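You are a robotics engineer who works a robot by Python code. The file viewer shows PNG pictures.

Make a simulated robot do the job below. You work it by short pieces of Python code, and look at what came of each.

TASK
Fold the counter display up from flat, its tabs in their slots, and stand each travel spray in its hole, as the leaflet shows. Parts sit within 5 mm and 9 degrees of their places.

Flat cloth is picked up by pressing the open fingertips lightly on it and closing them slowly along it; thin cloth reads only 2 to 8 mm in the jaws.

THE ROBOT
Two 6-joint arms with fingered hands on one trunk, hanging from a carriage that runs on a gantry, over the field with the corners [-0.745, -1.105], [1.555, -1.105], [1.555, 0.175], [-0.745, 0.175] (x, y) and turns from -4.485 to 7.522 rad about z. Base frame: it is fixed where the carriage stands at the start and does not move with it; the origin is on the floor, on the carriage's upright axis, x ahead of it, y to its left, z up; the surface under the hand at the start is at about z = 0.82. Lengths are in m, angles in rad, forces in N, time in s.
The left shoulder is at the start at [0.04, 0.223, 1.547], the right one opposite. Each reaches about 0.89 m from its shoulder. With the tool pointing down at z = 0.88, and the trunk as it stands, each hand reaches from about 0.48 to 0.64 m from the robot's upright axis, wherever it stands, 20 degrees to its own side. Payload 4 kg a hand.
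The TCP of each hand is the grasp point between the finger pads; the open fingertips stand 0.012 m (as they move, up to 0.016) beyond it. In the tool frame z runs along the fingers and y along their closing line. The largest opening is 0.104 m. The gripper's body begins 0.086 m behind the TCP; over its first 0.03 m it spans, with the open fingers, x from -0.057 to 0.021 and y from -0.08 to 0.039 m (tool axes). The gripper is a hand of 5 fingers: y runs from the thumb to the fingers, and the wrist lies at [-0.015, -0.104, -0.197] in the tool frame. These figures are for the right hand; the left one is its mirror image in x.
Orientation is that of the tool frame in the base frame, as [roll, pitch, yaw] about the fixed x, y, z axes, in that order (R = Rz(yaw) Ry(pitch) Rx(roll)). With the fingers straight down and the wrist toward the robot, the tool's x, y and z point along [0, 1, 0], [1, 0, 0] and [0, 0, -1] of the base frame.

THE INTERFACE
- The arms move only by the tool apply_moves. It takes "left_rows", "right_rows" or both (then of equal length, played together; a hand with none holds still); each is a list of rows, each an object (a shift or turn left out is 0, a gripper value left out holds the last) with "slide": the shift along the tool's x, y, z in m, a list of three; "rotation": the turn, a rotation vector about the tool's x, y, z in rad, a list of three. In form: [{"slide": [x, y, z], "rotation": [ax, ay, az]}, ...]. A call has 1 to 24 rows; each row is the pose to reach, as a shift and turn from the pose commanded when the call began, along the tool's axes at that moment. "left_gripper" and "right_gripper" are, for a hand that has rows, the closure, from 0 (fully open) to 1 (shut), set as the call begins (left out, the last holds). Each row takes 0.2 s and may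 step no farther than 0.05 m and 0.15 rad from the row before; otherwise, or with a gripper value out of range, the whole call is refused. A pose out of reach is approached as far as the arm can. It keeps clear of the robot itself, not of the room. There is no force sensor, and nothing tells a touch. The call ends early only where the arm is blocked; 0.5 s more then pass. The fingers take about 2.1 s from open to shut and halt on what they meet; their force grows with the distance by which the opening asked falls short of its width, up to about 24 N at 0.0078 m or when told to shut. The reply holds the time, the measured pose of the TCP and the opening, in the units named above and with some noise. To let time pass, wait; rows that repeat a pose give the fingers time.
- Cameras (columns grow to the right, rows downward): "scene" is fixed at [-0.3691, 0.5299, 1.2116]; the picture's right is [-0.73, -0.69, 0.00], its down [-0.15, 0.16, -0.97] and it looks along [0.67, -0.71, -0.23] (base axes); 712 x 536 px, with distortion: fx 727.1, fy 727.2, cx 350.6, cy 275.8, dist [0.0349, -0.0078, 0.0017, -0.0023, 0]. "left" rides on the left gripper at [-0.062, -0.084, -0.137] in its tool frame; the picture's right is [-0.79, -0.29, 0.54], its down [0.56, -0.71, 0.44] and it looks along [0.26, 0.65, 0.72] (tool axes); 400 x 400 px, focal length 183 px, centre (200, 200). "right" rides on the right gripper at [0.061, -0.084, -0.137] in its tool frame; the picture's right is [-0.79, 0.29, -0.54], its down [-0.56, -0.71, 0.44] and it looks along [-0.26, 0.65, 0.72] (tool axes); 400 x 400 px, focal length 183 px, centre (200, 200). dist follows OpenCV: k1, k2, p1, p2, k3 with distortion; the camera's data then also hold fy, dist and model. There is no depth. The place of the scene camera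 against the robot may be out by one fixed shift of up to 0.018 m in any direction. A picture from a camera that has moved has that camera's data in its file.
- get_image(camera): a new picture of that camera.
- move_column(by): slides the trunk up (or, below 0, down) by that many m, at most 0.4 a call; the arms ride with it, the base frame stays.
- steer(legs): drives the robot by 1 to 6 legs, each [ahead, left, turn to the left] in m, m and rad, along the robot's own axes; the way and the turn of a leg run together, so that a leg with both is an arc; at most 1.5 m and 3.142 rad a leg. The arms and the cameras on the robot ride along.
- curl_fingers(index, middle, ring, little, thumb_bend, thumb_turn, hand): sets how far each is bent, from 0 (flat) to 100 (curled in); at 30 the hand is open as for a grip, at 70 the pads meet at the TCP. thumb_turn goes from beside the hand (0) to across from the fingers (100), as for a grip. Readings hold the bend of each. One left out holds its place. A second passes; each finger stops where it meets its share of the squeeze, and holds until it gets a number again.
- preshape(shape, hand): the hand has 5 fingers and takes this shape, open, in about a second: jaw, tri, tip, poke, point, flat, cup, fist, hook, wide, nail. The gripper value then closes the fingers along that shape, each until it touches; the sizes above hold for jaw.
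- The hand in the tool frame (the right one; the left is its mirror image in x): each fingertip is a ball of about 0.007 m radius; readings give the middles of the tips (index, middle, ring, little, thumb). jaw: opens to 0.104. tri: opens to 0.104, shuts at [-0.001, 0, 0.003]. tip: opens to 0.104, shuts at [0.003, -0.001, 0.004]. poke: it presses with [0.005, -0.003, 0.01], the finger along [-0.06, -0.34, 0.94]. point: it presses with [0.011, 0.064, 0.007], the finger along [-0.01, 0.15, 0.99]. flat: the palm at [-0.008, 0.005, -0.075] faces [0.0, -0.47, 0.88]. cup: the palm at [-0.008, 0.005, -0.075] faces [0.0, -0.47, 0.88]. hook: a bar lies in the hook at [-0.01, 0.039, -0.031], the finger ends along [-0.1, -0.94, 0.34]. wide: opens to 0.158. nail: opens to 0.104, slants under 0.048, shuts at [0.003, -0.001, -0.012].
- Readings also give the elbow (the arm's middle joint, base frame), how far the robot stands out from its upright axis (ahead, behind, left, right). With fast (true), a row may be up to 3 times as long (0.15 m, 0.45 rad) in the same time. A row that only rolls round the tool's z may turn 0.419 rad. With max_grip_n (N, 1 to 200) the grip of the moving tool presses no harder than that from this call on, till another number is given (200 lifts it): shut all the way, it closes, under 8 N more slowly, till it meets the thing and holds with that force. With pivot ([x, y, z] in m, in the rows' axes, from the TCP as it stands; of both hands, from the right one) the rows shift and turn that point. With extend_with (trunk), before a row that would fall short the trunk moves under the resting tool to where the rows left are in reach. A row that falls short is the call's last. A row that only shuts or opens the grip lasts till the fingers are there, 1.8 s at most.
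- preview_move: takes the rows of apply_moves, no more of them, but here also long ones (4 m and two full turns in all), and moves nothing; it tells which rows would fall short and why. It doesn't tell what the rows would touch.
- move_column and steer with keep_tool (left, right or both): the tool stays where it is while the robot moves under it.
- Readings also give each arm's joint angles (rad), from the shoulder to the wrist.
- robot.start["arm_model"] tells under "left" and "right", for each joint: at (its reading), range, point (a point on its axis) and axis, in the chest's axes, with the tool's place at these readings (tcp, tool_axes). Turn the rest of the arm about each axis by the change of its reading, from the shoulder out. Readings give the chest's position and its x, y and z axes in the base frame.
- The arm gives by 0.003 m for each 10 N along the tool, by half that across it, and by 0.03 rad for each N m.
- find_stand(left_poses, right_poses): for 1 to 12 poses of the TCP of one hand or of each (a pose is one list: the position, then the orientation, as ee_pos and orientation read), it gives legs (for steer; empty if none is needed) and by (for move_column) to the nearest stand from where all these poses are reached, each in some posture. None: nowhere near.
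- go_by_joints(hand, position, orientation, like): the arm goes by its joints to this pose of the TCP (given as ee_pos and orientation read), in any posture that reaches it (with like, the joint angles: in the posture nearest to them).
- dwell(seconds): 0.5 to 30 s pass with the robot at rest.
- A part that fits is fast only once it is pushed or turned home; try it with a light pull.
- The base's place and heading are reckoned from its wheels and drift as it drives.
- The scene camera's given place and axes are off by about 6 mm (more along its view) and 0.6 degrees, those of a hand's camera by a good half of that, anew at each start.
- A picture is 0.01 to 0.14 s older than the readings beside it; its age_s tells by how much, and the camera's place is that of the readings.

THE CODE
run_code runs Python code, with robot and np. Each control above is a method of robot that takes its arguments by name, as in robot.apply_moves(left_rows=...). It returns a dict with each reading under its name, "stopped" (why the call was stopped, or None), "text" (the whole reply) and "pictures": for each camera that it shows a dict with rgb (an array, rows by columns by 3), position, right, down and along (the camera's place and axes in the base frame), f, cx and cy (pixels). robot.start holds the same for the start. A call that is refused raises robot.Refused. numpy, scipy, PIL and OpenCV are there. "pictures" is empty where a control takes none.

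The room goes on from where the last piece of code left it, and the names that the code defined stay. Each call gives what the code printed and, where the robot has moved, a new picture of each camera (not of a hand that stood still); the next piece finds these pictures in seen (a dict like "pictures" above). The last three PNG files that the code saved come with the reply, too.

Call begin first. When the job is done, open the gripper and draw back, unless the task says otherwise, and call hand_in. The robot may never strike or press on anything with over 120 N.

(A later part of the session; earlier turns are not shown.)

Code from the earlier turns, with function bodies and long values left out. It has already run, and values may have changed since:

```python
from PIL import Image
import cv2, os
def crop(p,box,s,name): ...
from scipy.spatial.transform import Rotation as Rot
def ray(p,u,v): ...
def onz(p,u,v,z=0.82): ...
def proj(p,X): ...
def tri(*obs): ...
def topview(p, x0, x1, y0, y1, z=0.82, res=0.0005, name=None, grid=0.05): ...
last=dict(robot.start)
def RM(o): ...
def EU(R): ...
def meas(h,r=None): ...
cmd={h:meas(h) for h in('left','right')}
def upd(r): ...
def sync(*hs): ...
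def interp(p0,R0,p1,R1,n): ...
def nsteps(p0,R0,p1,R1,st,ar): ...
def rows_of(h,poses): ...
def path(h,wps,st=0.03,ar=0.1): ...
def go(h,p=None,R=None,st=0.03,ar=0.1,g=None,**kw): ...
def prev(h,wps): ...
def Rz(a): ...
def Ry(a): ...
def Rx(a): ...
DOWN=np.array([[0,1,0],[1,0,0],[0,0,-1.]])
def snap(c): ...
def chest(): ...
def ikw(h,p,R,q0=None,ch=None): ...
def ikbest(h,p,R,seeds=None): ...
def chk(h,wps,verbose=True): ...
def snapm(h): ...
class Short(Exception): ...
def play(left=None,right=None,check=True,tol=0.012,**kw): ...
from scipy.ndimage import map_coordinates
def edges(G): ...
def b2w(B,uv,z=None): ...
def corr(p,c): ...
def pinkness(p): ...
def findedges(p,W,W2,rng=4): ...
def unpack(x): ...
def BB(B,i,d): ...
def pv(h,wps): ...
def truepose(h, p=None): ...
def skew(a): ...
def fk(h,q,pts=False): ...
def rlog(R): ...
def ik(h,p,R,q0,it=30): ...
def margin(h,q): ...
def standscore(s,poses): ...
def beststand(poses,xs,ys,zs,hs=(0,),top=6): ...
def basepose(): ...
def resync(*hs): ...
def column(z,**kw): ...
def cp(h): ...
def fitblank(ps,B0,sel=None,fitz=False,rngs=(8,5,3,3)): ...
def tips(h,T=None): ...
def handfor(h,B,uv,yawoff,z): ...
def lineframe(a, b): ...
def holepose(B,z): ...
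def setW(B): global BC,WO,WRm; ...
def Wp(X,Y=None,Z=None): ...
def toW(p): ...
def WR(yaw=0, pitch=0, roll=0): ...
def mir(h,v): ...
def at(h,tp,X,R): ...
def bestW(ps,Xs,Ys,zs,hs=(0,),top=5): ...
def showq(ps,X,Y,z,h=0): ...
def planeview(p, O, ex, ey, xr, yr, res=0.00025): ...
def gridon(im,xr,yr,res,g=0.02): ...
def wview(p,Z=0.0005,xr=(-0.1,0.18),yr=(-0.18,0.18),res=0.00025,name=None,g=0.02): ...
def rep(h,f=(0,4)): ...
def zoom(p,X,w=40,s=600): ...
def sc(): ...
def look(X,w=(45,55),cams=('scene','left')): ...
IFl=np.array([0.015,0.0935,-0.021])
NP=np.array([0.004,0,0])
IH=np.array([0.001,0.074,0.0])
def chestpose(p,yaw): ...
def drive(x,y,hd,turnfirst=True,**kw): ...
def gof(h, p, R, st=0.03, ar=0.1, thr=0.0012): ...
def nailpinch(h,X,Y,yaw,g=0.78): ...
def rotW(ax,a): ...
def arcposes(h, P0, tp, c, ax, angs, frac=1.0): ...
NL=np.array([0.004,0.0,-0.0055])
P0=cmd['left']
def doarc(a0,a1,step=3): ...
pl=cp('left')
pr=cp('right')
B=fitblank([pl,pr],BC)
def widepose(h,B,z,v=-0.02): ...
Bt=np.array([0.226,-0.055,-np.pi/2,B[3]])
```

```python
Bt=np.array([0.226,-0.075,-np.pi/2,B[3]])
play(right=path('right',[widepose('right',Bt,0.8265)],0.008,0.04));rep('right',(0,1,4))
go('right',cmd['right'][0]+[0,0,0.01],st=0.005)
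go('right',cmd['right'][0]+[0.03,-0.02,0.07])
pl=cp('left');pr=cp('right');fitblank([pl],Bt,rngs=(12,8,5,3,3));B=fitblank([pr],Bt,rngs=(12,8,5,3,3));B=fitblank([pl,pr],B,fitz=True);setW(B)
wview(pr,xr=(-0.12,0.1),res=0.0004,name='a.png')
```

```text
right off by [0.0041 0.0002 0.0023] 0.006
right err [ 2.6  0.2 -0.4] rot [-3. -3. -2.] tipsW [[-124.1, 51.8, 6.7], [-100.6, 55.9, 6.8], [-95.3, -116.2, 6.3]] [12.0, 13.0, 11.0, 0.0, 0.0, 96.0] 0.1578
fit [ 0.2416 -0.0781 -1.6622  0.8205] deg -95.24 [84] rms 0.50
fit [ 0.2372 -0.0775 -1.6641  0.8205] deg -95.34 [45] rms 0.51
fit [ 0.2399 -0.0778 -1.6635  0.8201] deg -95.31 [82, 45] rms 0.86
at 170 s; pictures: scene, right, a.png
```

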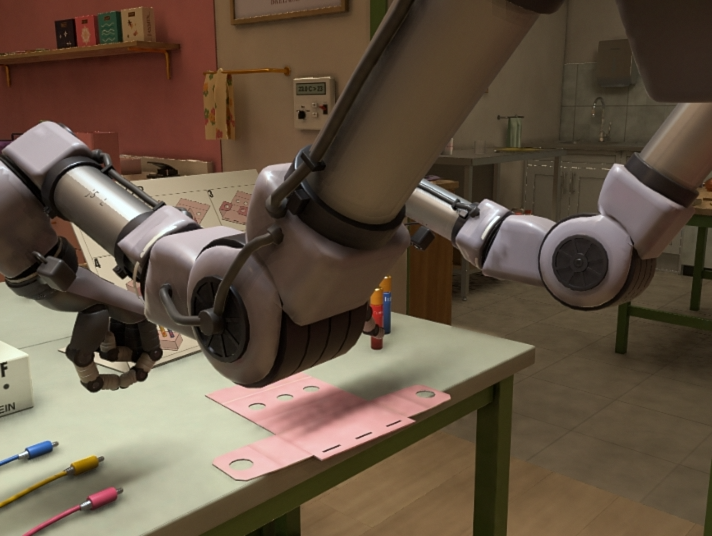

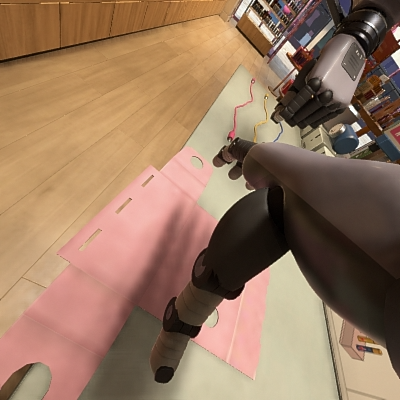

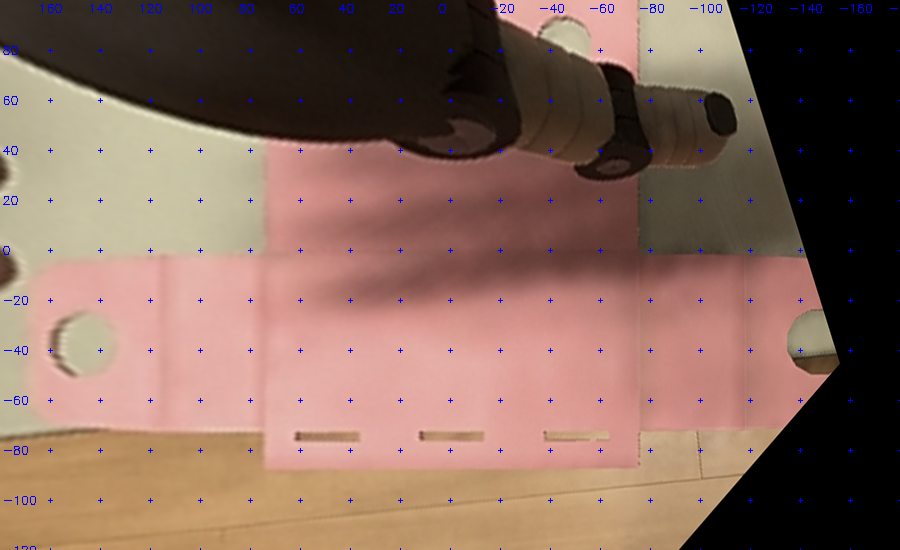

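```python
upd(robot.preshape(shape='jaw',hand='left'));play(left=[cmd['left']],left_gripper=0,max_grip_n=200)
upd(robot.curl_fingers(hand='left',index=0,middle=100,ring=100,little=100,thumb_bend=30,thumb_turn=98))
upd(robot.preshape(shape='jaw',hand='right'))
upd(robot.curl_fingers(hand='right',index=20,middle=20,ring=100,little=100,thumb_bend=15,thumb_turn=98))
upd(robot.dwell(seconds=2));print(last['left_bend'],last['left_fingertips'],last['right_bend'],last['right_fingertips'])
Bnow=B.copy();setW([0.226,-0.078,-np.pi/2,0.8205])
for yawR,yl in((50,-30),(70,-30),(70,-20),(50,-40)):
    ps={'right':[at('right',IH,[-0.02,0.09,0.008],WR(yawR,-5)),at('right',IH,[-0.02,0.0,0.008],WR(yawR,-5))],
    'left':[at('left',IFl,[-0.06,0.15,-0.012],WR(yl,15)),at('left',IFl,[-0.06,0.145,0.03],WR(yl,15)),at('left',IFl,[-0.05,0.06,0.035],WR(yl-10,15)),at('left',IFl,[-0.012,0.1,0.008],WR(yl-10,-10))]}
    o=bestW(ps,[-0.85,-0.8,-0.75,-0.7,-0.65,-0.6],[0.05,0.075,0.1,0.125,0.15],[1.2,1.25,1.3,1.35,1.4],(0,),3)
setW(Bnow)
```

```text
[0.0, 100.0, 100.0, 94.0, 30.0, 96.0] [[-0.0155, 0.0962, -0.0242], [0.01, -0.0067, -0.0582], [0.0254, -0.0087, -0.0616], [0.0398, -0.0202, -0.056], [-0.0023, -0.0605, 0.0019]] [21.0, 20.0, 91.0, 80.0, 21.0, 94.0] [[0.0125, 0.0709, -0.0026], [-0.0099, 0.0775, 0.0012], [-0.0252, -0.0225, -0.0448], [-0.0401, -0.0163, -0.0232], [0.0037, -0.0723, -0.0028]]
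[-0.008 -0.75   0.05   0.    -0.524 -0.028  1.25   0.   ]
[-0.017 -0.75   0.075  0.    -0.524 -0.003  1.25   0.   ]
[-0.017 -0.7    0.05   0.    -0.474 -0.028  1.35   0.   ]
[-0.047 -0.65   0.05   0.    -0.424 -0.028  1.35   0.   ]
[-0.052 -0.6    0.05   0.    -0.374 -0.028  1.4    0.   ]
[-0.07  -0.7    0.05   0.    -0.474 -0.028  1.25   0.   ]
[-0.137 -0.6    0.05   0.    -0.374 -0.028  1.4    0.   ]
[-0.146 -0.65   0.05   0.    -0.424 -0.028  1.35   0.   ]
[-0.155 -0.65   0.075  0.    -0.424 -0.003  1.4    0.   ]
[ 0.032 -0.75   0.1    0.    -0.524  0.022  1.2    0.   ]
[ 0.029 -0.75   0.075  0.    -0.524 -0.003  1.25   0.   ]
[ 0.024 -0.7    0.075  0.    -0.474 -0.003  1.35   0.   ]
at 177 s; pictures: scene, right, left
```

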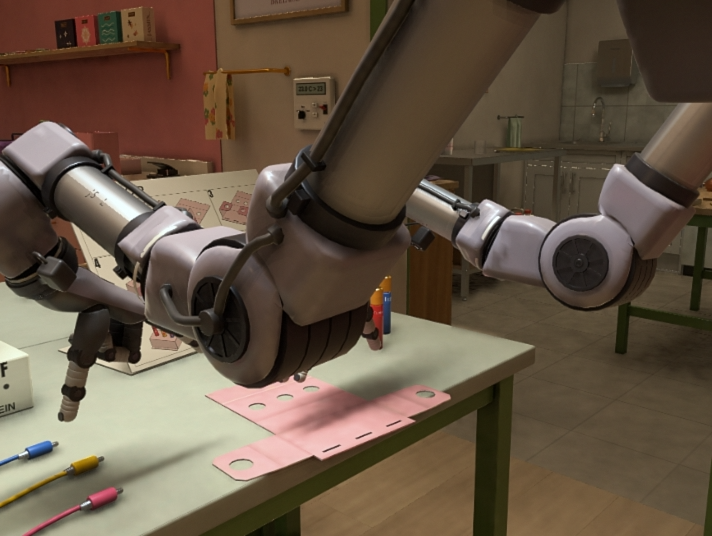

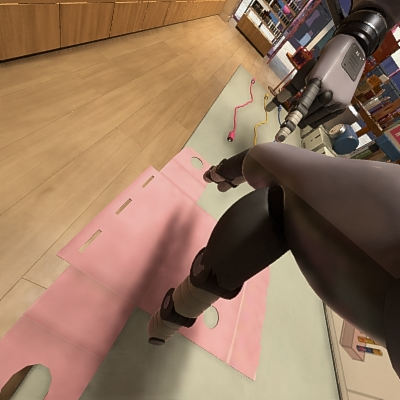

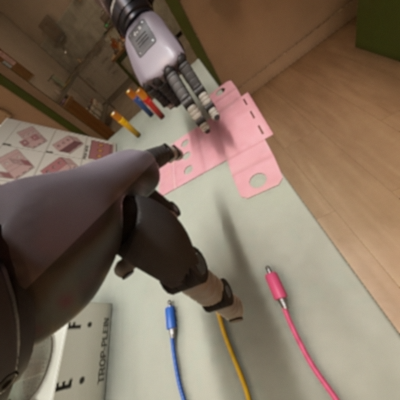

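```python
from scipy.optimize import minimize
upd(robot.curl_fingers(hand='right',ring=100,little=100));print(last['right_bend'],last['right_fingertips'])
IFl=np.array([0.0155,0.096,-0.024])
def optstand(ps,starts=((-0.7,0.0,1.3,0),(-0.6,0.0,1.4,0)),hmax=25,zmin=1.24):
    def f(x):
        p=Wp(x[0],x[1],0);hd=np.degrees(BC[2])+90+x[3]*100
        return -standscore((p[0],p[1],x[2],hd),ps)+max(0,abs(x[3]*100)-hmax)*0.02+max(0,zmin-x[2])*5+max(0,p[1]-0.17)*5
    best=None
    for s0 in starts:
        x0=np.array([s0[0],s0[1],s0[2],s0[3]/100])
        r=minimize(f,x0,method='Nelder-Mead',options=dict(initial_simplex=np.vstack([x0,x0+np.eye(4)*0.05]),maxfev=160,xatol=0.003,fatol=0.003))
        if best is None or r.fun<best.fun: best=r
    x=best.x;p=Wp(x[0],x[1],0);st=(p[0],p[1],x[2],np.degrees(BC[2])+90+x[3]*100)
    print('margin %.2f'%-best.fun,'W',x.round(3),'stand',np.round(st,3));return st
Bnow=B.copy();setW([0.226,-0.078,-np.pi/2,0.8205])
for yawR,yl in((45,-45),(60,-45),(60,-55)):
    ps={'right':[at('right',IH,[-0.02,0.09,0.008],WR(yawR,-5)),at('right',IH,[-0.02,0.0,0.008],WR(yawR,-5))],
    'left':[at('left',IFl,[-0.06,0.15,-0.012],WR(yl,15)),at('left',IFl,[-0.06,0.145,0.03],WR(yl,15)),at('left',IFl,[-0.05,0.06,0.035],WR(yl,15)),at('left',IFl,[-0.012,0.1,0.008],WR(yl,-8))]}
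    st=optstand(ps,((-0.7,0.07,1.3,0),))
setW(Bnow)
```

```text
[21.0, 20.0, 98.0, 87.0, 21.0, 94.0] [[0.0125, 0.0709, -0.0026], [-0.0099, 0.0775, 0.0012], [-0.0267, -0.0147, -0.059], [-0.0389, -0.023, -0.0399], [0.0037, -0.0723, -0.0028]]
margin 0.04 W [-0.746  0.099  1.303 -0.013] stand [-0.52   0.021  1.303 -1.282]
margin 0.05 W [-0.679  0.02   1.388  0.048] stand [-0.453 -0.058  1.388  4.817]
margin 0.08 W [-0.701  0.081  1.321  0.012] stand [-0.475  0.003  1.321  1.194]
at 178 s; pictures: scene
```

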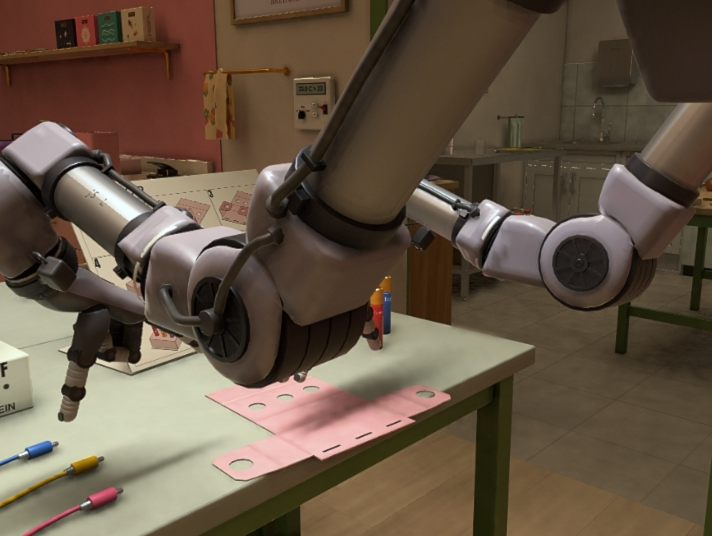

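```python
play(left=path('left',[(cmd['left'][0]+[0,0,0.03],None)]),right=path('right',[(cmd['right'][0]+[0,-0.03,0.04],None)]))
drive(-0.475,0.003,1.2);column(1.32)
IH=np.array([0.001,0.0742,-0.0007])
play(left=path('left',[at('left',IFl,[-0.015,0.10,0.07],WR(-50,-8))]),right=path('right',[at('right',IH,[-0.02,-0.03,0.09],WR(60,-5))]))
pl=cp('left');pr=cp('right');fitblank([pl],BC);fitblank([pr],BC);B=fitblank([pl,pr],BC);setW(B)
RL=WR(-50,-8)
gof('left',*at('left',IFl,[-0.014,0.10,0.02],RL))
for z in(0.010,0.0065):
    go('left',*at('left',IFl,[-0.014,0.10,z],RL),st=0.005);rep('left')
go('left',cmd['left'][0]+[-0.022,0,0],st=0.005);rep('left')
B=fitblank([cp('left'),cp('right')],BC+[-0.012,0,0.05,0],rngs=(12,8,5,3,3))
```

```text
base [-0.4762  0.0023  0.0232] [-0.4762, 0.0023, 1.3498]
fit [ 0.2406 -0.0771 -1.6649  0.8201] deg -95.39 [78] rms 0.40
fit [ 0.2385 -0.0752 -1.6665  0.8201] deg -95.49 [35] rms 0.44
fit [ 0.2396 -0.0765 -1.6643  0.8201] deg -95.35 [81, 34] rms 0.54
Traceback (most recent call last):
  File "code46", line 8, in <module>
    gof('left',*at('left',IFl,[-0.014,0.10,0.02],RL))
    ~~~^^^^^^^^^^^^^^^^^^^^^^^^^^^^^^^^^^^^^^^^^^^^^^
  File "code38", line 4, in gof
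    go(h,p,R,st,ar);T=truepose(h)
    ~~^^^^^^^^^^^^^
  File "code3", line 50, in go
    return play(**{h:path(h,[(p,R)],st,ar)},**kw)
  File "code9", line 13, in play
    if 'fall short' in t: raise Short(t)
                          ^^^^^^^^^^^^^^
Short: left hand would fall short: row 2 (row 2: the arm is stretched; short by 0.008 m and 0.0 rad; the last pose is in reach with the trunk moved by -0.15 m; with extend_with the robot looks for a place from which the rows are in reach)
left fingertips at the last pose, as now bent (base frame): [[0.236, 0.027, 0.84], [0.201, 0.121, 0.888], [0.214, 0.131, 0.892], [0.226, 0.141, 0.898], [0.156, 0.164, 0.836]]
at 185 s; pictures: scene, right, left
```

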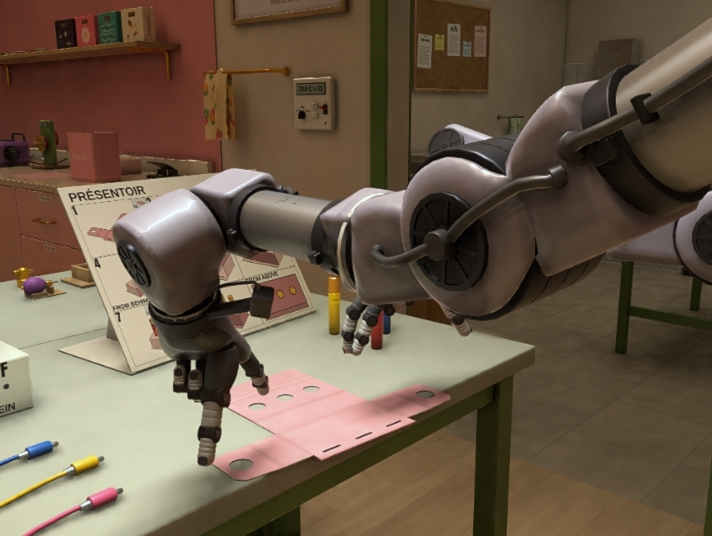

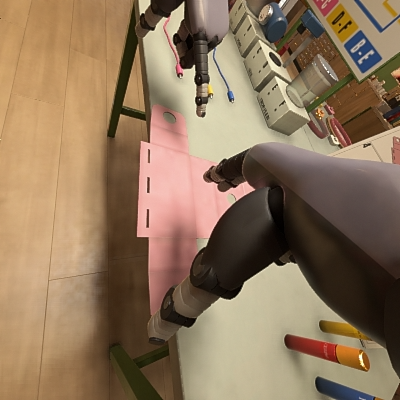

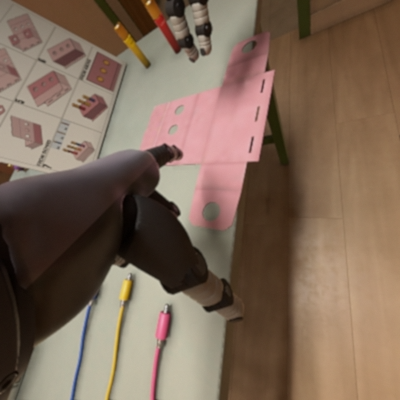

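```python
RL=WR(-28,-6)
gof('left',*at('left',IFl,[-0.016,0.105,0.02],RL))
for z in(0.010,0.0065):
    go('left',*at('left',IFl,[-0.016,0.105,z],RL),st=0.005);rep('left')
go('left',cmd['left'][0]+[-0.022,0,0],st=0.005);rep('left')
B=fitblank([cp('left'),cp('right')],BC+[-0.012,0,0.05,0],rngs=(12,8,5,3,3))
```

```text
left err [ 1.7 -1.2 -0.6] rot [-1. -5.  0.] tipsW [[-14.1, 103.8, 9.7], [-148.0, 189.9, -0.0]] [0.0, 100.0, 100.0, 100.0, 30.0, 96.0] 0.1435
left err [ 0.7  0.  -0. ] rot [-4. -6.  0.] tipsW [[-14.6, 105.7, 7.6], [-149.0, 191.0, -3.2]] [0.0, 100.0, 100.0, 100.0, 30.0, 96.0] 0.1437
left err [ 2.5 -0.2 -0.7] rot [-2. -6. -0.] tipsW [[-34.5, 102.3, 6.9], [-169.0, 188.7, -3.7]] [0.0, 100.0, 100.0, 100.0, 30.0, 96.0] 0.1444
fit [ 0.232  -0.0773 -1.6069  0.8201] deg -92.07 [80, 27] rms 0.71
at 190 s; pictures: scene, left
```

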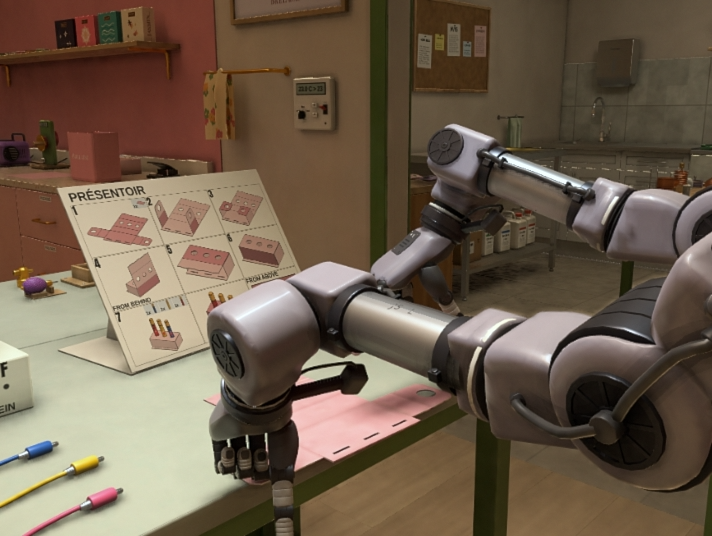

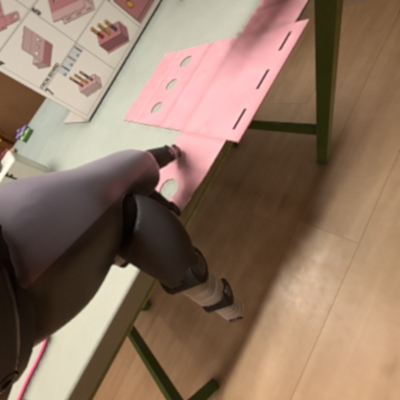

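```python
go('left',cmd['left'][0]+[0,0,-0.001]);go('left',cmd['left'][0]+[-0.014,0,0],st=0.004);rep('left')
go('left',cmd['left'][0]+[0,0,0.05],st=0.01)
pl=cp('left');pr=cp('right');B=fitblank([pl,pr],B+[-0.006,0,0.03,0],rngs=(8,5,3,3));setW(B)
Image.fromarray(np.vstack([wview(p,xr=(-0.12,0.06),yr=(-0.2,0.2),res=0.0004) for p in(pl,pr)])).save('a.png')
```

```text
Traceback (most recent call last):
  File "code48", line 2, in <module>
    go('left',cmd['left'][0]+[0,0,-0.001]);go('left',cmd['left'][0]+[-0.014,0,0],st=0.004);rep('left')
                                           ~~^^^^^^^^^^^^^^^^^^^^^^^^^^^^^^^^^^^^^^^^^^^^^
  File "code3", line 50, in go
    return play(**{h:path(h,[(p,R)],st,ar)},**kw)
  File "code9", line 13, in play
    if 'fall short' in t: raise Short(t)
                          ^^^^^^^^^^^^^^
Short: left hand would fall short: row 4 (row 4: the arm would meet the robot's body; short by 0.005 m and 0.0 rad; another posture of the arm reaches the last pose; with extend_with the robot looks for a place from which the rows are in reach)
left fingertips at the last pose, as now bent (base frame): [[0.2, 0.028, 0.828], [0.13, 0.106, 0.87], [0.138, 0.12, 0.874], [0.145, 0.134, 0.879], [0.074, 0.127, 0.816]]
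at 191 s; pictures: scene
```

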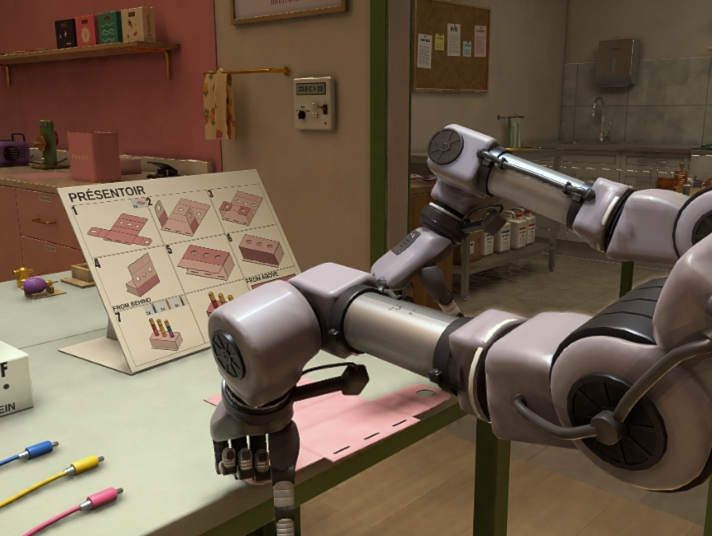

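```python
setW(B);RL=WR(-40,-6)
go('left',*at('left',IFl,[-0.02,0.112,0.025],WR(-36,-6)),st=0.01)
gof('left',*at('left',IFl,[-0.014,0.112,0.02],RL))
for z in(0.010,0.0055):
    go('left',*at('left',IFl,[-0.014,0.112,z],RL),st=0.005);rep('left')
go('left',cmd['left'][0]+[-0.014,0,0],st=0.004);rep('left')
go('left',*at('left',IFl,[-0.03,0.125,0.06],WR(-50,0)),st=0.01)
pl=cp('left');pr=cp('right');B=fitblank([pl,pr],B+[-0.006,0,0.03,0],rngs=(8,5,3,3));setW(B)
Image.fromarray(np.vstack([wview(p,xr=(-0.12,0.06),yr=(-0.2,0.2),res=0.0004) for p in(pl,pr)])).save('a.png')
```

```text
left off by [ 0.004  -0.0013 -0.0015] 0.004
left err [-1.   0.1  2.1] rot [ 3. -4.  1.] tipsW [[-14.1, 112.6, 12.7], [-127.7, 224.0, 2.9]] [0.0, 100.0, 100.0, 100.0, 30.0, 96.0] 0.1436
left err [-1.9 -0.8  0.4] rot [ 1. -3.  3.] tipsW [[-15.2, 111.6, 6.6], [-128.6, 223.2, -3.4]] [0.0, 100.0, 100.0, 100.0, 30.0, 96.0] 0.1438
left err [-1.2  0.4 -0.1] rot [ 2. -4.  1.] tipsW [[-25.1, 107.5, 10.3], [-142.0, 223.8, -3.8]] [0.0, 100.0, 100.0, 100.0, 30.0, 96.0] 0.1492
fit [ 0.2271 -0.0774 -1.5423  0.8201] deg -88.37 [77, 36] rms 0.76
at 198 s; pictures: scene, left, a.png
```

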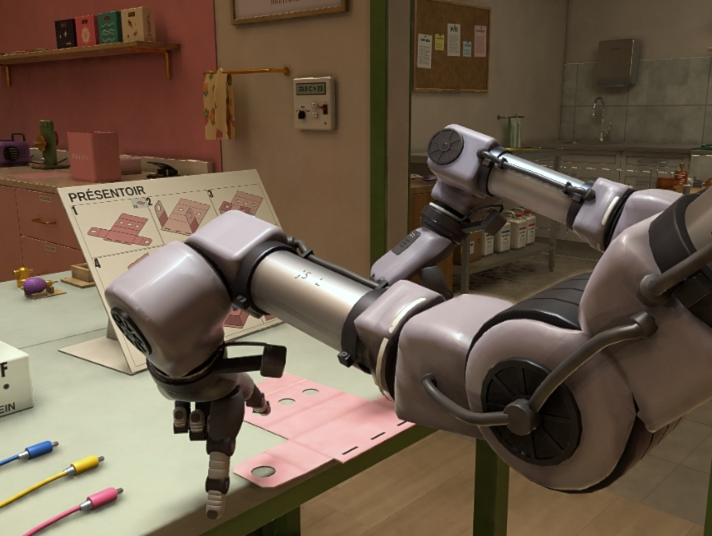

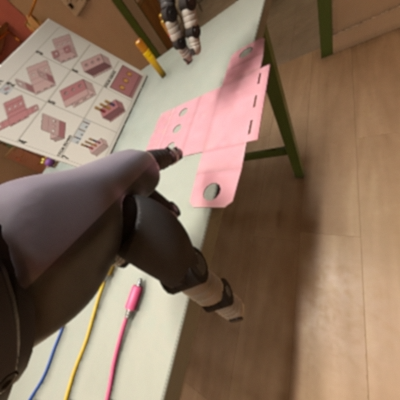

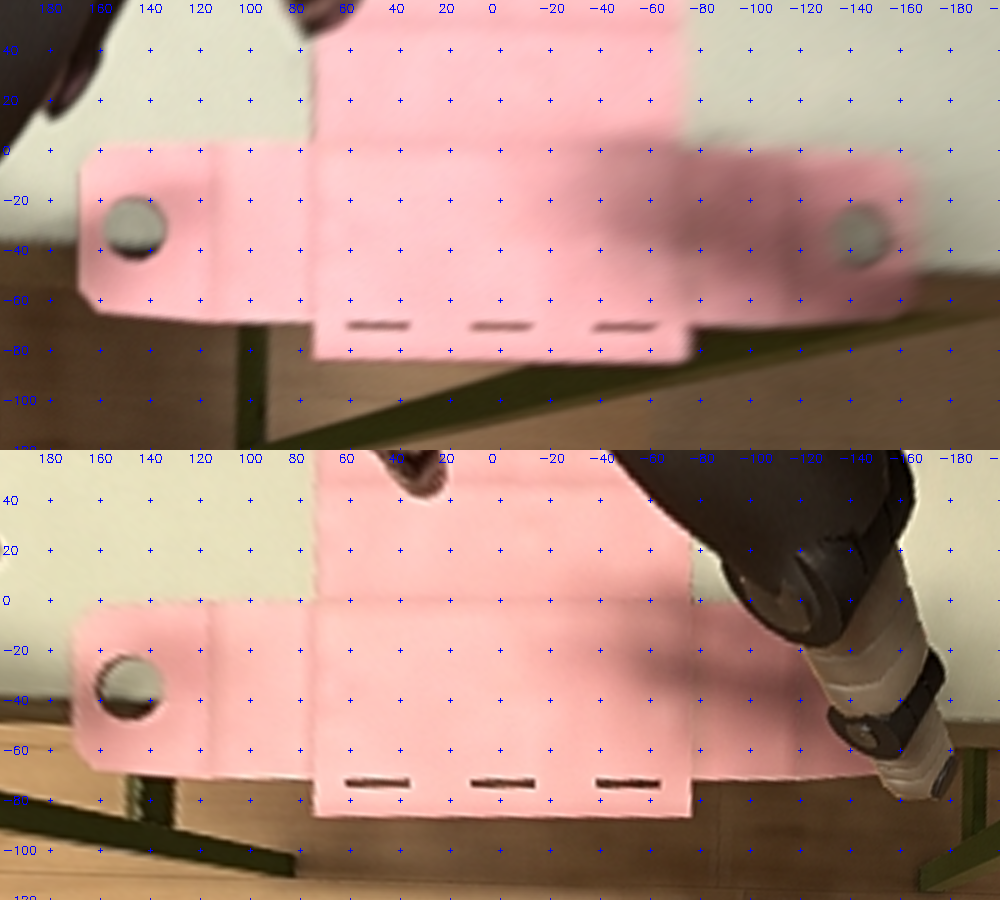

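```python
RH=WR(60,-5)@Ry(-8);RL=WR(-50,15)
go('left',*at('left',IFl,[-0.10,0.20,0.06],WR(-50,5)))
go('left',*at('left',IFl,[-0.10,0.205,0.0],RL))
gof('left',*at('left',IFl,[-0.09,0.193,-0.015],RL))
gof('right',*at('right',IH,[-0.019,0.091,0.025],RH))
go('right',*at('right',IH,[-0.019,0.091,0.010],RH),st=0.008);rep('right',(0,1,3,4))
go('right',*at('right',IH,[-0.019,0.091,0.004],RH),st=0.004);rep('right',(0,1,3,4))
go('left',*at('left',IFl,[-0.059,0.155,-0.015],RL),st=0.01);rep('left',(0,1,3))
Image.fromarray(look([-0.05,0.13,0.0],(70,60),('scene','left','right'))).save('a.png')
```

```text
left off by [-0.005  -0.0005 -0.0016] 0.007
left off by [-0.004   0.0002 -0.0005] 0.007
right err [-0.4 -0.4 -0.4] rot [ 1. -1. -0.] tipsW [[-31.1, 93.6, 10.1], [-8.2, 87.9, 8.9], [-30.2, 6.5, 88.3], [-94.8, -34.2, 24.2]] [21.0, 20.0, 100.0, 100.0, 21.0, 94.0] 0.1283
right off by [ 0.0023 -0.0003  0.0039] 0.008
right err [1.3 0.3 2.6] rot [-7. -3.  4.] tipsW [[-29.1, 94.2, 7.7], [-6.1, 88.6, 9.1], [-29.0, 6.6, 85.4], [-93.4, -33.4, 20.5]] [21.0, 20.0, 100.0, 100.0, 21.0, 94.0] 0.1283
left err [ 1.7  1.2 -2. ] rot [-6.  5. -1.] tipsW [[-56.8, 155.6, -15.0], [-107.7, 255.5, -10.6], [-87.8, 281.3, -3.1]] [0.0, 100.0, 100.0, 100.0, 30.0, 96.0] 0.1441
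at 207 s; pictures: scene, right, left, a.png
```

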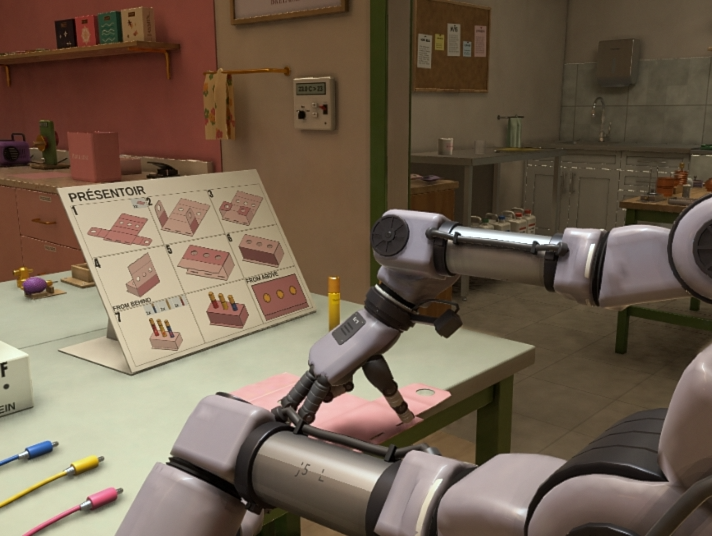

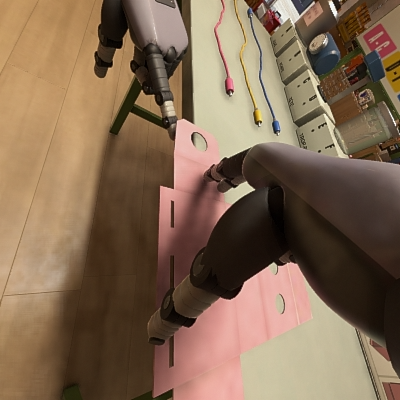

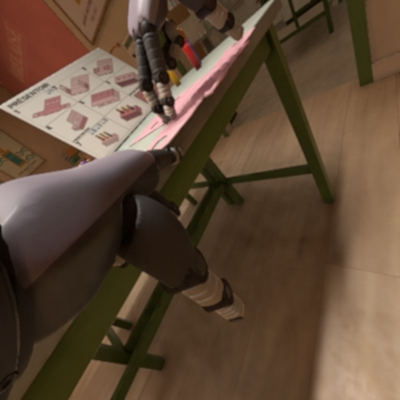

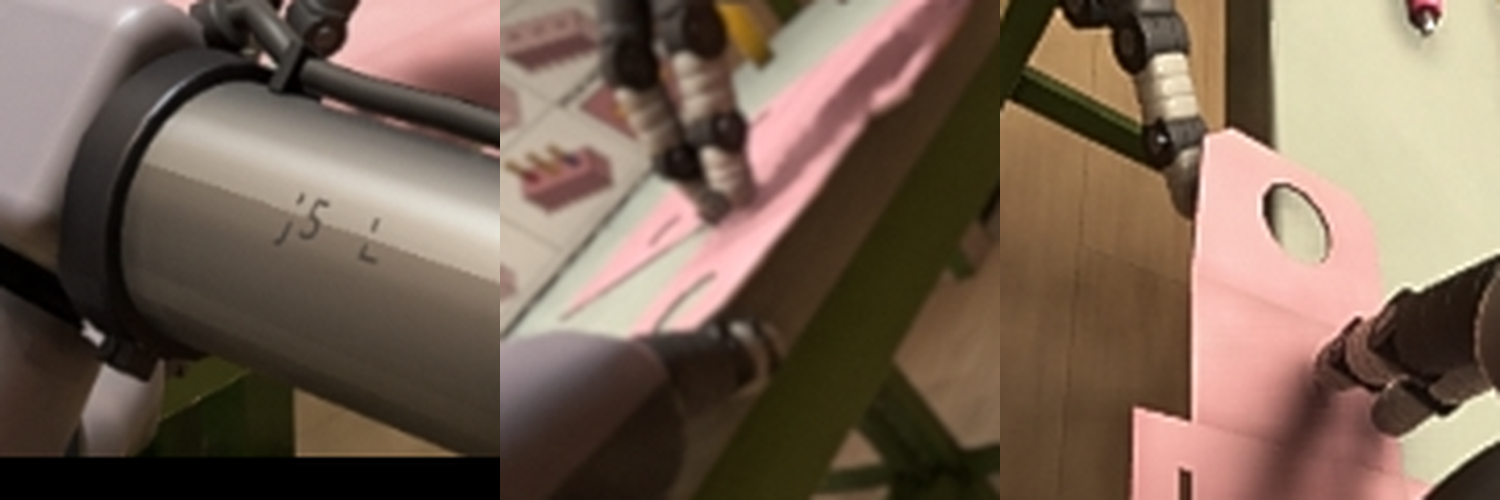

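```python
def arcpt(Y0,Z0,r,off,a,s=1):
    # ball centre at distance r along a panel turned by a from flat-outward, off on its outer side
    a=np.radians(a);return [s*(Y0+r*np.cos(a)+off*np.sin(a)),Z0+r*np.sin(a)-off*np.cos(a)]
play(left=[at('left',IFl,[-0.058]+arcpt(0.1165,0,0.039,0.008,a),RL) for a in doarc(-8,25,4)]);rep('left',(0,));rep('right',(0,1))
Image.fromarray(look([-0.05,0.13,0.0],(70,60),('left','right'))).save('a.png')
```

```text
left err [ 1.7  1.2 -1. ] rot [-4.  6. -1.] tipsW [[-57.3, 157.6, 5.7]] [0.0, 100.0, 100.0, 100.0, 30.0, 96.0] 0.1416
right err [1.1 0.8 1.4] rot [-5. -2.  5.] tipsW [[-28.4, 95.9, 6.7], [-7.6, 88.5, 6.9]] [20.0, 19.0, 100.0, 100.0, 21.0, 94.0] 0.1291
at 212 s; pictures: scene, left, a.png
```

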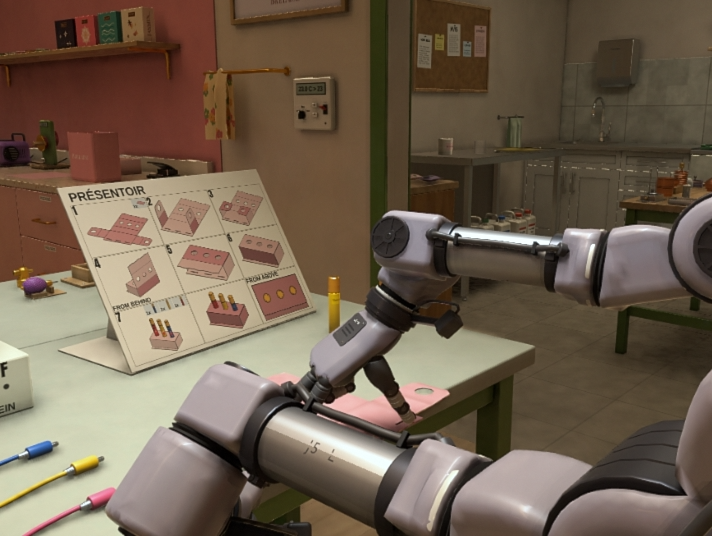

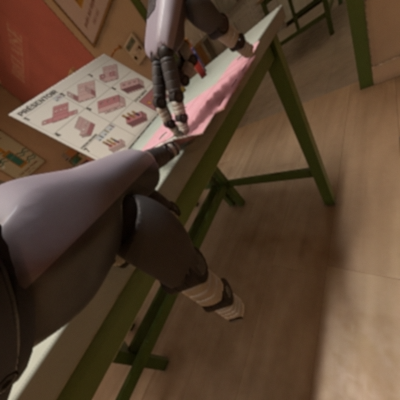

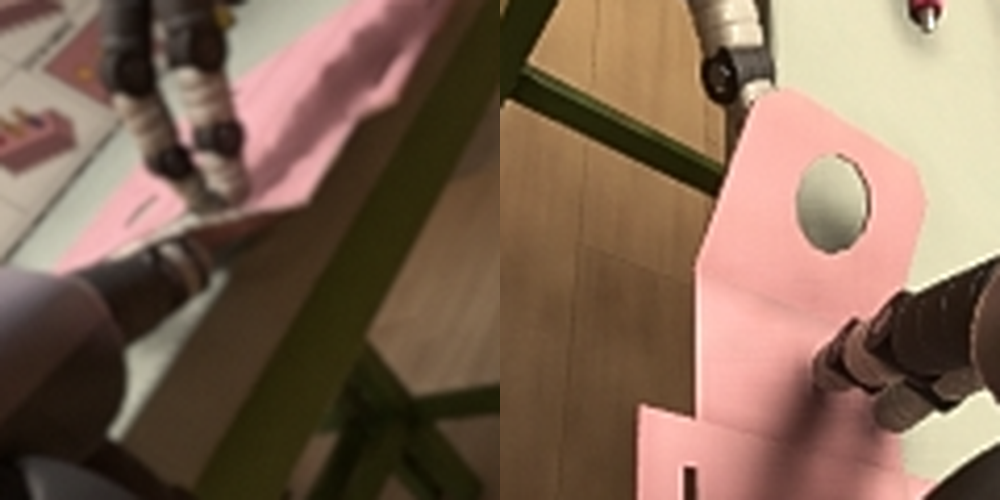

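```python
HS=0.075;H1=0.0418;XB=0.0015;HB=0.0472;DT=0.0738;HF=0.0445
def circ(c,r,n=24): return np.array([[c[0]+r*np.cos(t),c[1]+r*np.sin(t)] for t in np.linspace(0,2*np.pi,n+1)])
def model(A):
    # A: sl, fl, sr, fr, back, top, front (degrees); returns polylines in the work frame
    out={}
    z=0.0005
    out['base']=np.array([[-0.070,HS,z],[-0.0854,HS,z],[-0.0854,-HS,z],[-0.070,-HS,z]])
    for k in(-1,0,1): out['slot%d'%k]=np.array([[-0.0733,k*.05-.013,z],[-0.0733,k*.05+.013,z],[-0.0697,k*.05+.013,z],[-0.0697,k*.05-.013,z],[-0.0733,k*.05-.013,z]])
    for s,n,a,b in((1,'l',A[0],A[1]),(-1,'r',A[2],A[3])):
        d1=np.array([0,s*np.cos(np.radians(a)),np.sin(np.radians(a))]);d2=np.array([0,s*np.cos(np.radians(a+b)),np.sin(np.radians(a+b))])
        o=np.array([0,s*HS,z]);o2=o+H1*d1;ex=np.array([1.,0,0])
        f=lambda L,o,d:np.array([o+x*ex+r*d for x,r in L])
        out['side'+n]=f([(-0.070,0),(-0.070,H1),(0.001,H1),(0.001,0),(-0.070,0)],o,d1)
        out['flap'+n]=f([(-0.070,0),(-0.0675,0.045),(-0.060,0.0527),(-0.009,0.0527),(-0.0015,0.045),(0.001,0)],o2,d2)
        out['hole'+n]=f(circ((-0.0345,0.0307),0.0128),o2,d2)
    o=np.array([XB,0,z]);ey=np.array([0,1.,0]);a=0
    for n,L,da in(('back',HB,A[4]),('top',DT,A[5]),('front',HF,A[6])):
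        a+=da;d=np.array([np.cos(np.radians(a)),0,np.sin(np.radians(a))])
        f=lambda Ls:np.array([o+y*ey+r*d for y,r in Ls])
        out[n]=f([(-HS,0),(-HS,L),(HS,L),(HS,0),(-HS,0)])
        if n=='top':
            for k in(-1,0,1): out['th%d'%k]=f(circ((k*0.045,0.0366),0.0109))
        if n=='front':
            for k in(-1,0,1): out['tab%d'%k]=f([(k*.05-.012,L),(k*.05-.010,L+.0025),(k*.05+.010,L+.0025),(k*.05+.012,L)])
        o=o+L*d
    return out
def overlay(p,A,X,w=60,s=600,only=None,draw=True):
    u=proj(p,Wp(X))[0].astype(int);k=s/(2*w)
    im=np.array(Image.fromarray(p['rgb']).crop((u[0]-w,u[1]-w,u[0]+w,u[1]+w)).resize((s,s),Image.LANCZOS))
    if draw:
      for n,L in model(A).items():
        if only and not any(n.startswith(o) for o in only): continue
        D=(Wp(L)-p['position'])@p['along']
        if D.min()<0.01: continue
        q=(proj(p,Wp(L))-(u-w))*k
        cv2.polylines(im,[np.round(q*8).astype(np.int32)],False,(0,60,255),1,cv2.LINE_AA,3)
    return im
def sample(A,names,ds=0.004):
    Mo=model(A);pts=[];tan=[];lab=[]
    M0=model(np.zeros(7))
    for n in names:
        L=Mo[n]
        for i in range(len(L)-1):
            k=max(1,int(np.linalg.norm(M0[n][i+1]-M0[n][i])/ds))
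            for t in(np.arange(k)+.5)/k: pts.append(L[i]*(1-t)+L[i+1]*t);d=L[i+1]-L[i];tan.append(d/np.linalg.norm(d));lab.append(n)
    return np.array(pts),np.array(tan),lab
def gradimg(p):
    if 'g' not in p:
        im=p['rgb'].astype(np.float32);pk=pinkness(p).astype(np.float32)
        ch=[cv2.GaussianBlur(pk,(0,0),0.8),cv2.GaussianBlur(np.log(im.mean(2)+20),(0,0),0.8)*0.25]
        p['g']=[(cv2.Sobel(c,cv2.CV_32F,1,0)/8,cv2.Sobel(c,cv2.CV_32F,0,1)/8) for c in ch]
    return p['g']
def escore(ps,A,names,dW=np.zeros(3)):
    pts,tan,_=sample(A,names);sc_=0
    pts=pts@Rz(np.degrees(dW[2])).T+[dW[0],dW[1],0]
    for p in ps:
        u=proj(p,Wp(pts));t=proj(p,Wp(pts+tan*1e-3))-u;t/=np.linalg.norm(t,axis=1)[:,None]+1e-9
        v=0
        for gx,gy in gradimg(p):
            c=[u[:,1]-.5,u[:,0]-.5]
            v=v+np.abs(-t[:,1]*map_coordinates(gx,c,order=1)+t[:,0]*map_coordinates(gy,c,order=1))
        sc_+=np.minimum(v,0.12).mean()
    return sc_
def scan(ps,A,idx,ranges,names):
    import itertools
    res=[]
    for v in itertools.product(*ranges):
        a=np.array(A,float);a[list(idx)]=v;res.append((escore(ps,a,names),)+v)
    res.sort(reverse=True);print([np.round(r,3).tolist() for r in res[:3]],'median %.3f'%np.median([r[0] for r in res]))
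    a=np.array(A,float);a[list(idx)]=res[0][1:];return a
A=np.zeros(7)
play(left=[at('left',IFl,[-0.056]+arcpt(0.1165,0,0.039,0.008,a),RL) for a in doarc(25,62,4)]);rep('left',(0,));rep('right',(0,1))
pr=cp('right');A=scan([pr],A,[1],[np.arange(0,90,1.)],['flapl','holel']);i1=overlay(pr,A,[-0.04,0.12,0.01])
play(left=[at('left',IFl,[-0.060]+arcpt(0.1165,0,0.039,0.008,a),RL) for a in doarc(62,10,6)]);rep('left',(0,))
pr=cp('right');A=scan([pr],A,[1],[np.arange(0,90,1.)],['flapl','holel'])
Image.fromarray(np.hstack([i1,overlay(pr,A,[-0.04,0.12,0.01]),overlay(cp('left'),A,[-0.04,0.12,0.01])])).save('a.png')
```

```text
left err [ 1.2  1.5 -0.5] rot [-4.  6. -2.] tipsW [[-54.0, 140.3, 38.4]] [0.0, 100.0, 100.0, 100.0, 30.0, 96.0] 0.1501
right err [1.5 0.3 2.9] rot [-9. -3.  2.] tipsW [[-28.2, 96.4, 9.4], [-5.6, 88.5, 6.3]] [21.0, 19.0, 100.0, 100.0, 21.0, 94.0] 0.1304
[[0.046, 78.0], [0.045, 77.0], [0.045, 79.0]] median 0.025
left err [-0.3 -0.8 -1.1] rot [-6.  4.  1.] tipsW [[-59.7, 155.7, -1.3]] [0.0, 100.0, 100.0, 100.0, 30.0, 96.0] 0.1431
[[0.057, 27.0], [0.057, 26.0], [0.056, 28.0]] median 0.023
at 216 s; pictures: scene, right, left, a.png
```

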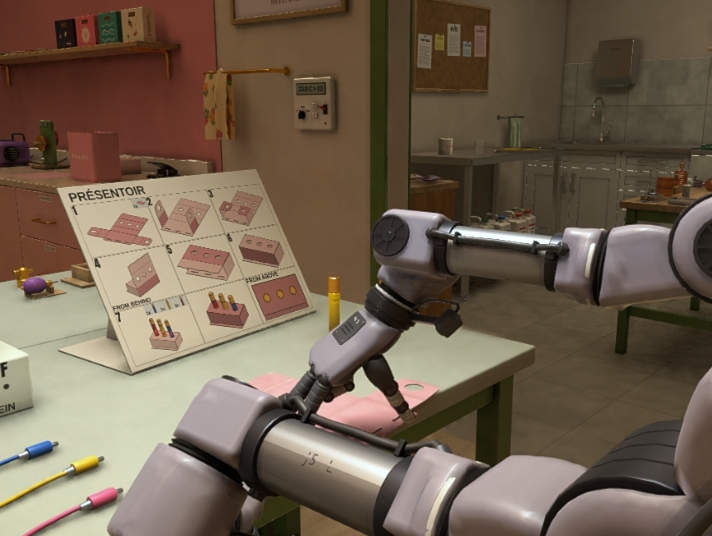

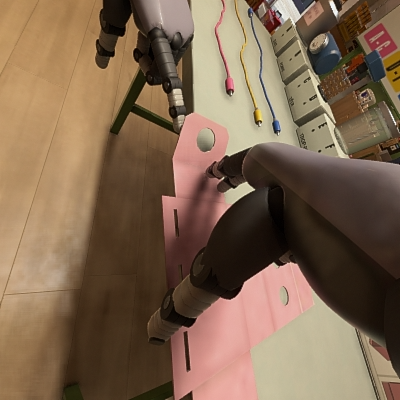

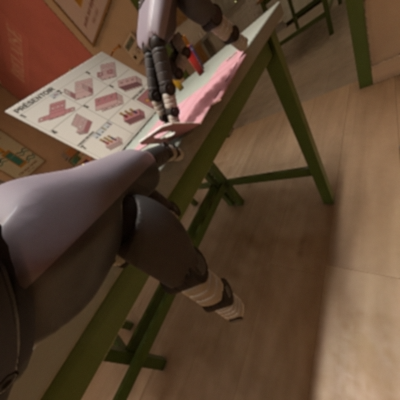

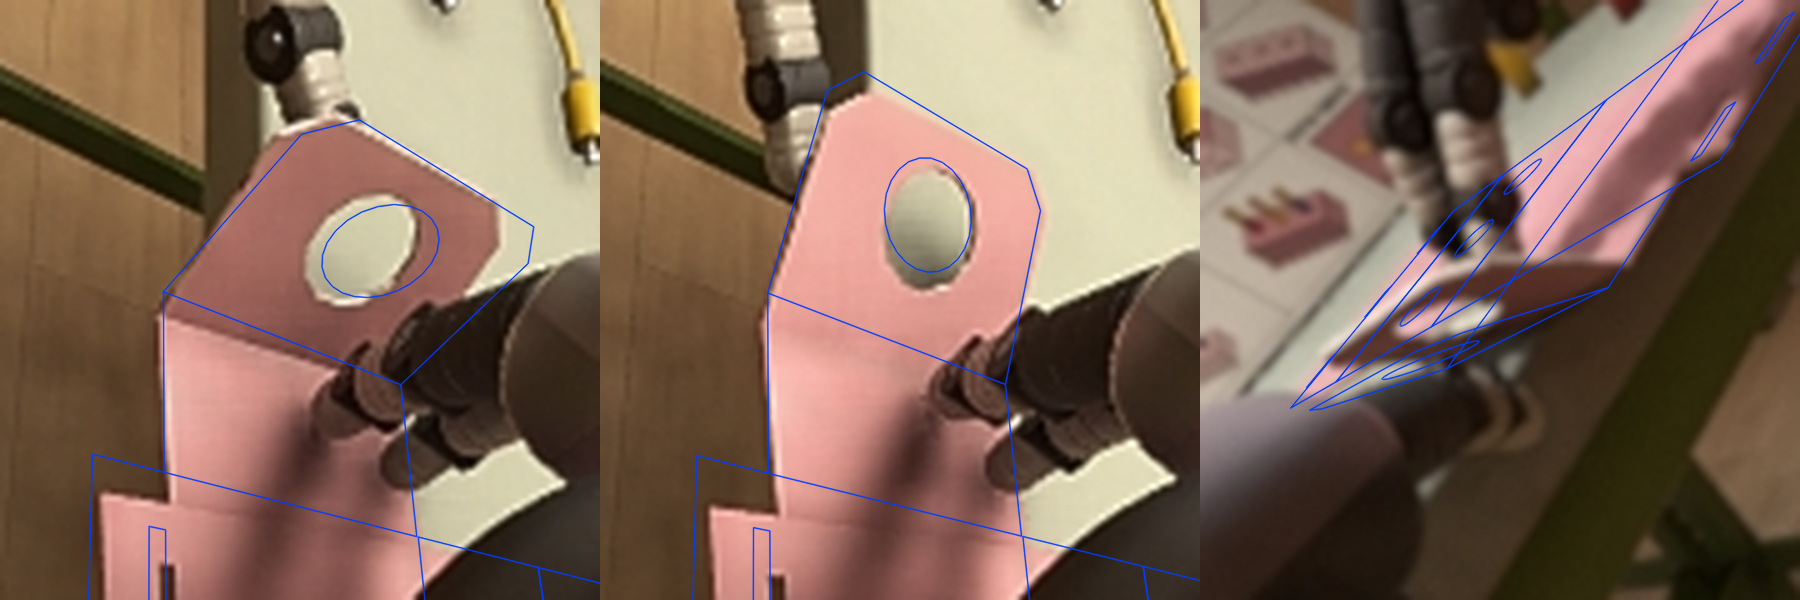

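```python
noleft=lambda E:E[:,0]>-0.078
pl=cp('left');pr=cp('right')
B=fitblank([pr],BC+[0.01,-0.004,0.06,0],sel=noleft,rngs=(14,10,6,3,3));setW(B)
A=scan([pr,pl],A,[0,1],[np.arange(0,12,2.),np.arange(0,70,1.)],['flapl','holel','sidel'])
Image.fromarray(np.hstack([overlay(pr,A,[-0.04,0.04,0.01],130,800),overlay(pl,A,[-0.04,0.1,0.01],60,800)])).save('a.png')
rep('right',(0,1));rep('left',(0,))
```

```text
fit [ 0.2359 -0.079  -1.4583  0.8201] deg -83.55 [31] rms 0.37
[[0.143, 0.0, 36.0], [0.143, 0.0, 35.0], [0.137, 0.0, 34.0]] median 0.074
right err [2.  0.9 4.3] rot [-11.  -2.   4.] tipsW [[-27.7, 105.3, 11.9], [-7.5, 91.5, 8.9]] [17.0, 20.0, 100.0, 100.0, 21.0, 94.0] 0.1338
left err [-0.4 -0.8 -1.1] rot [-6.  4.  1.] tipsW [[-54.9, 162.8, -1.3]] [0.0, 100.0, 100.0, 100.0, 30.0, 96.0] 0.1431
at 216 s; pictures: a.png
```

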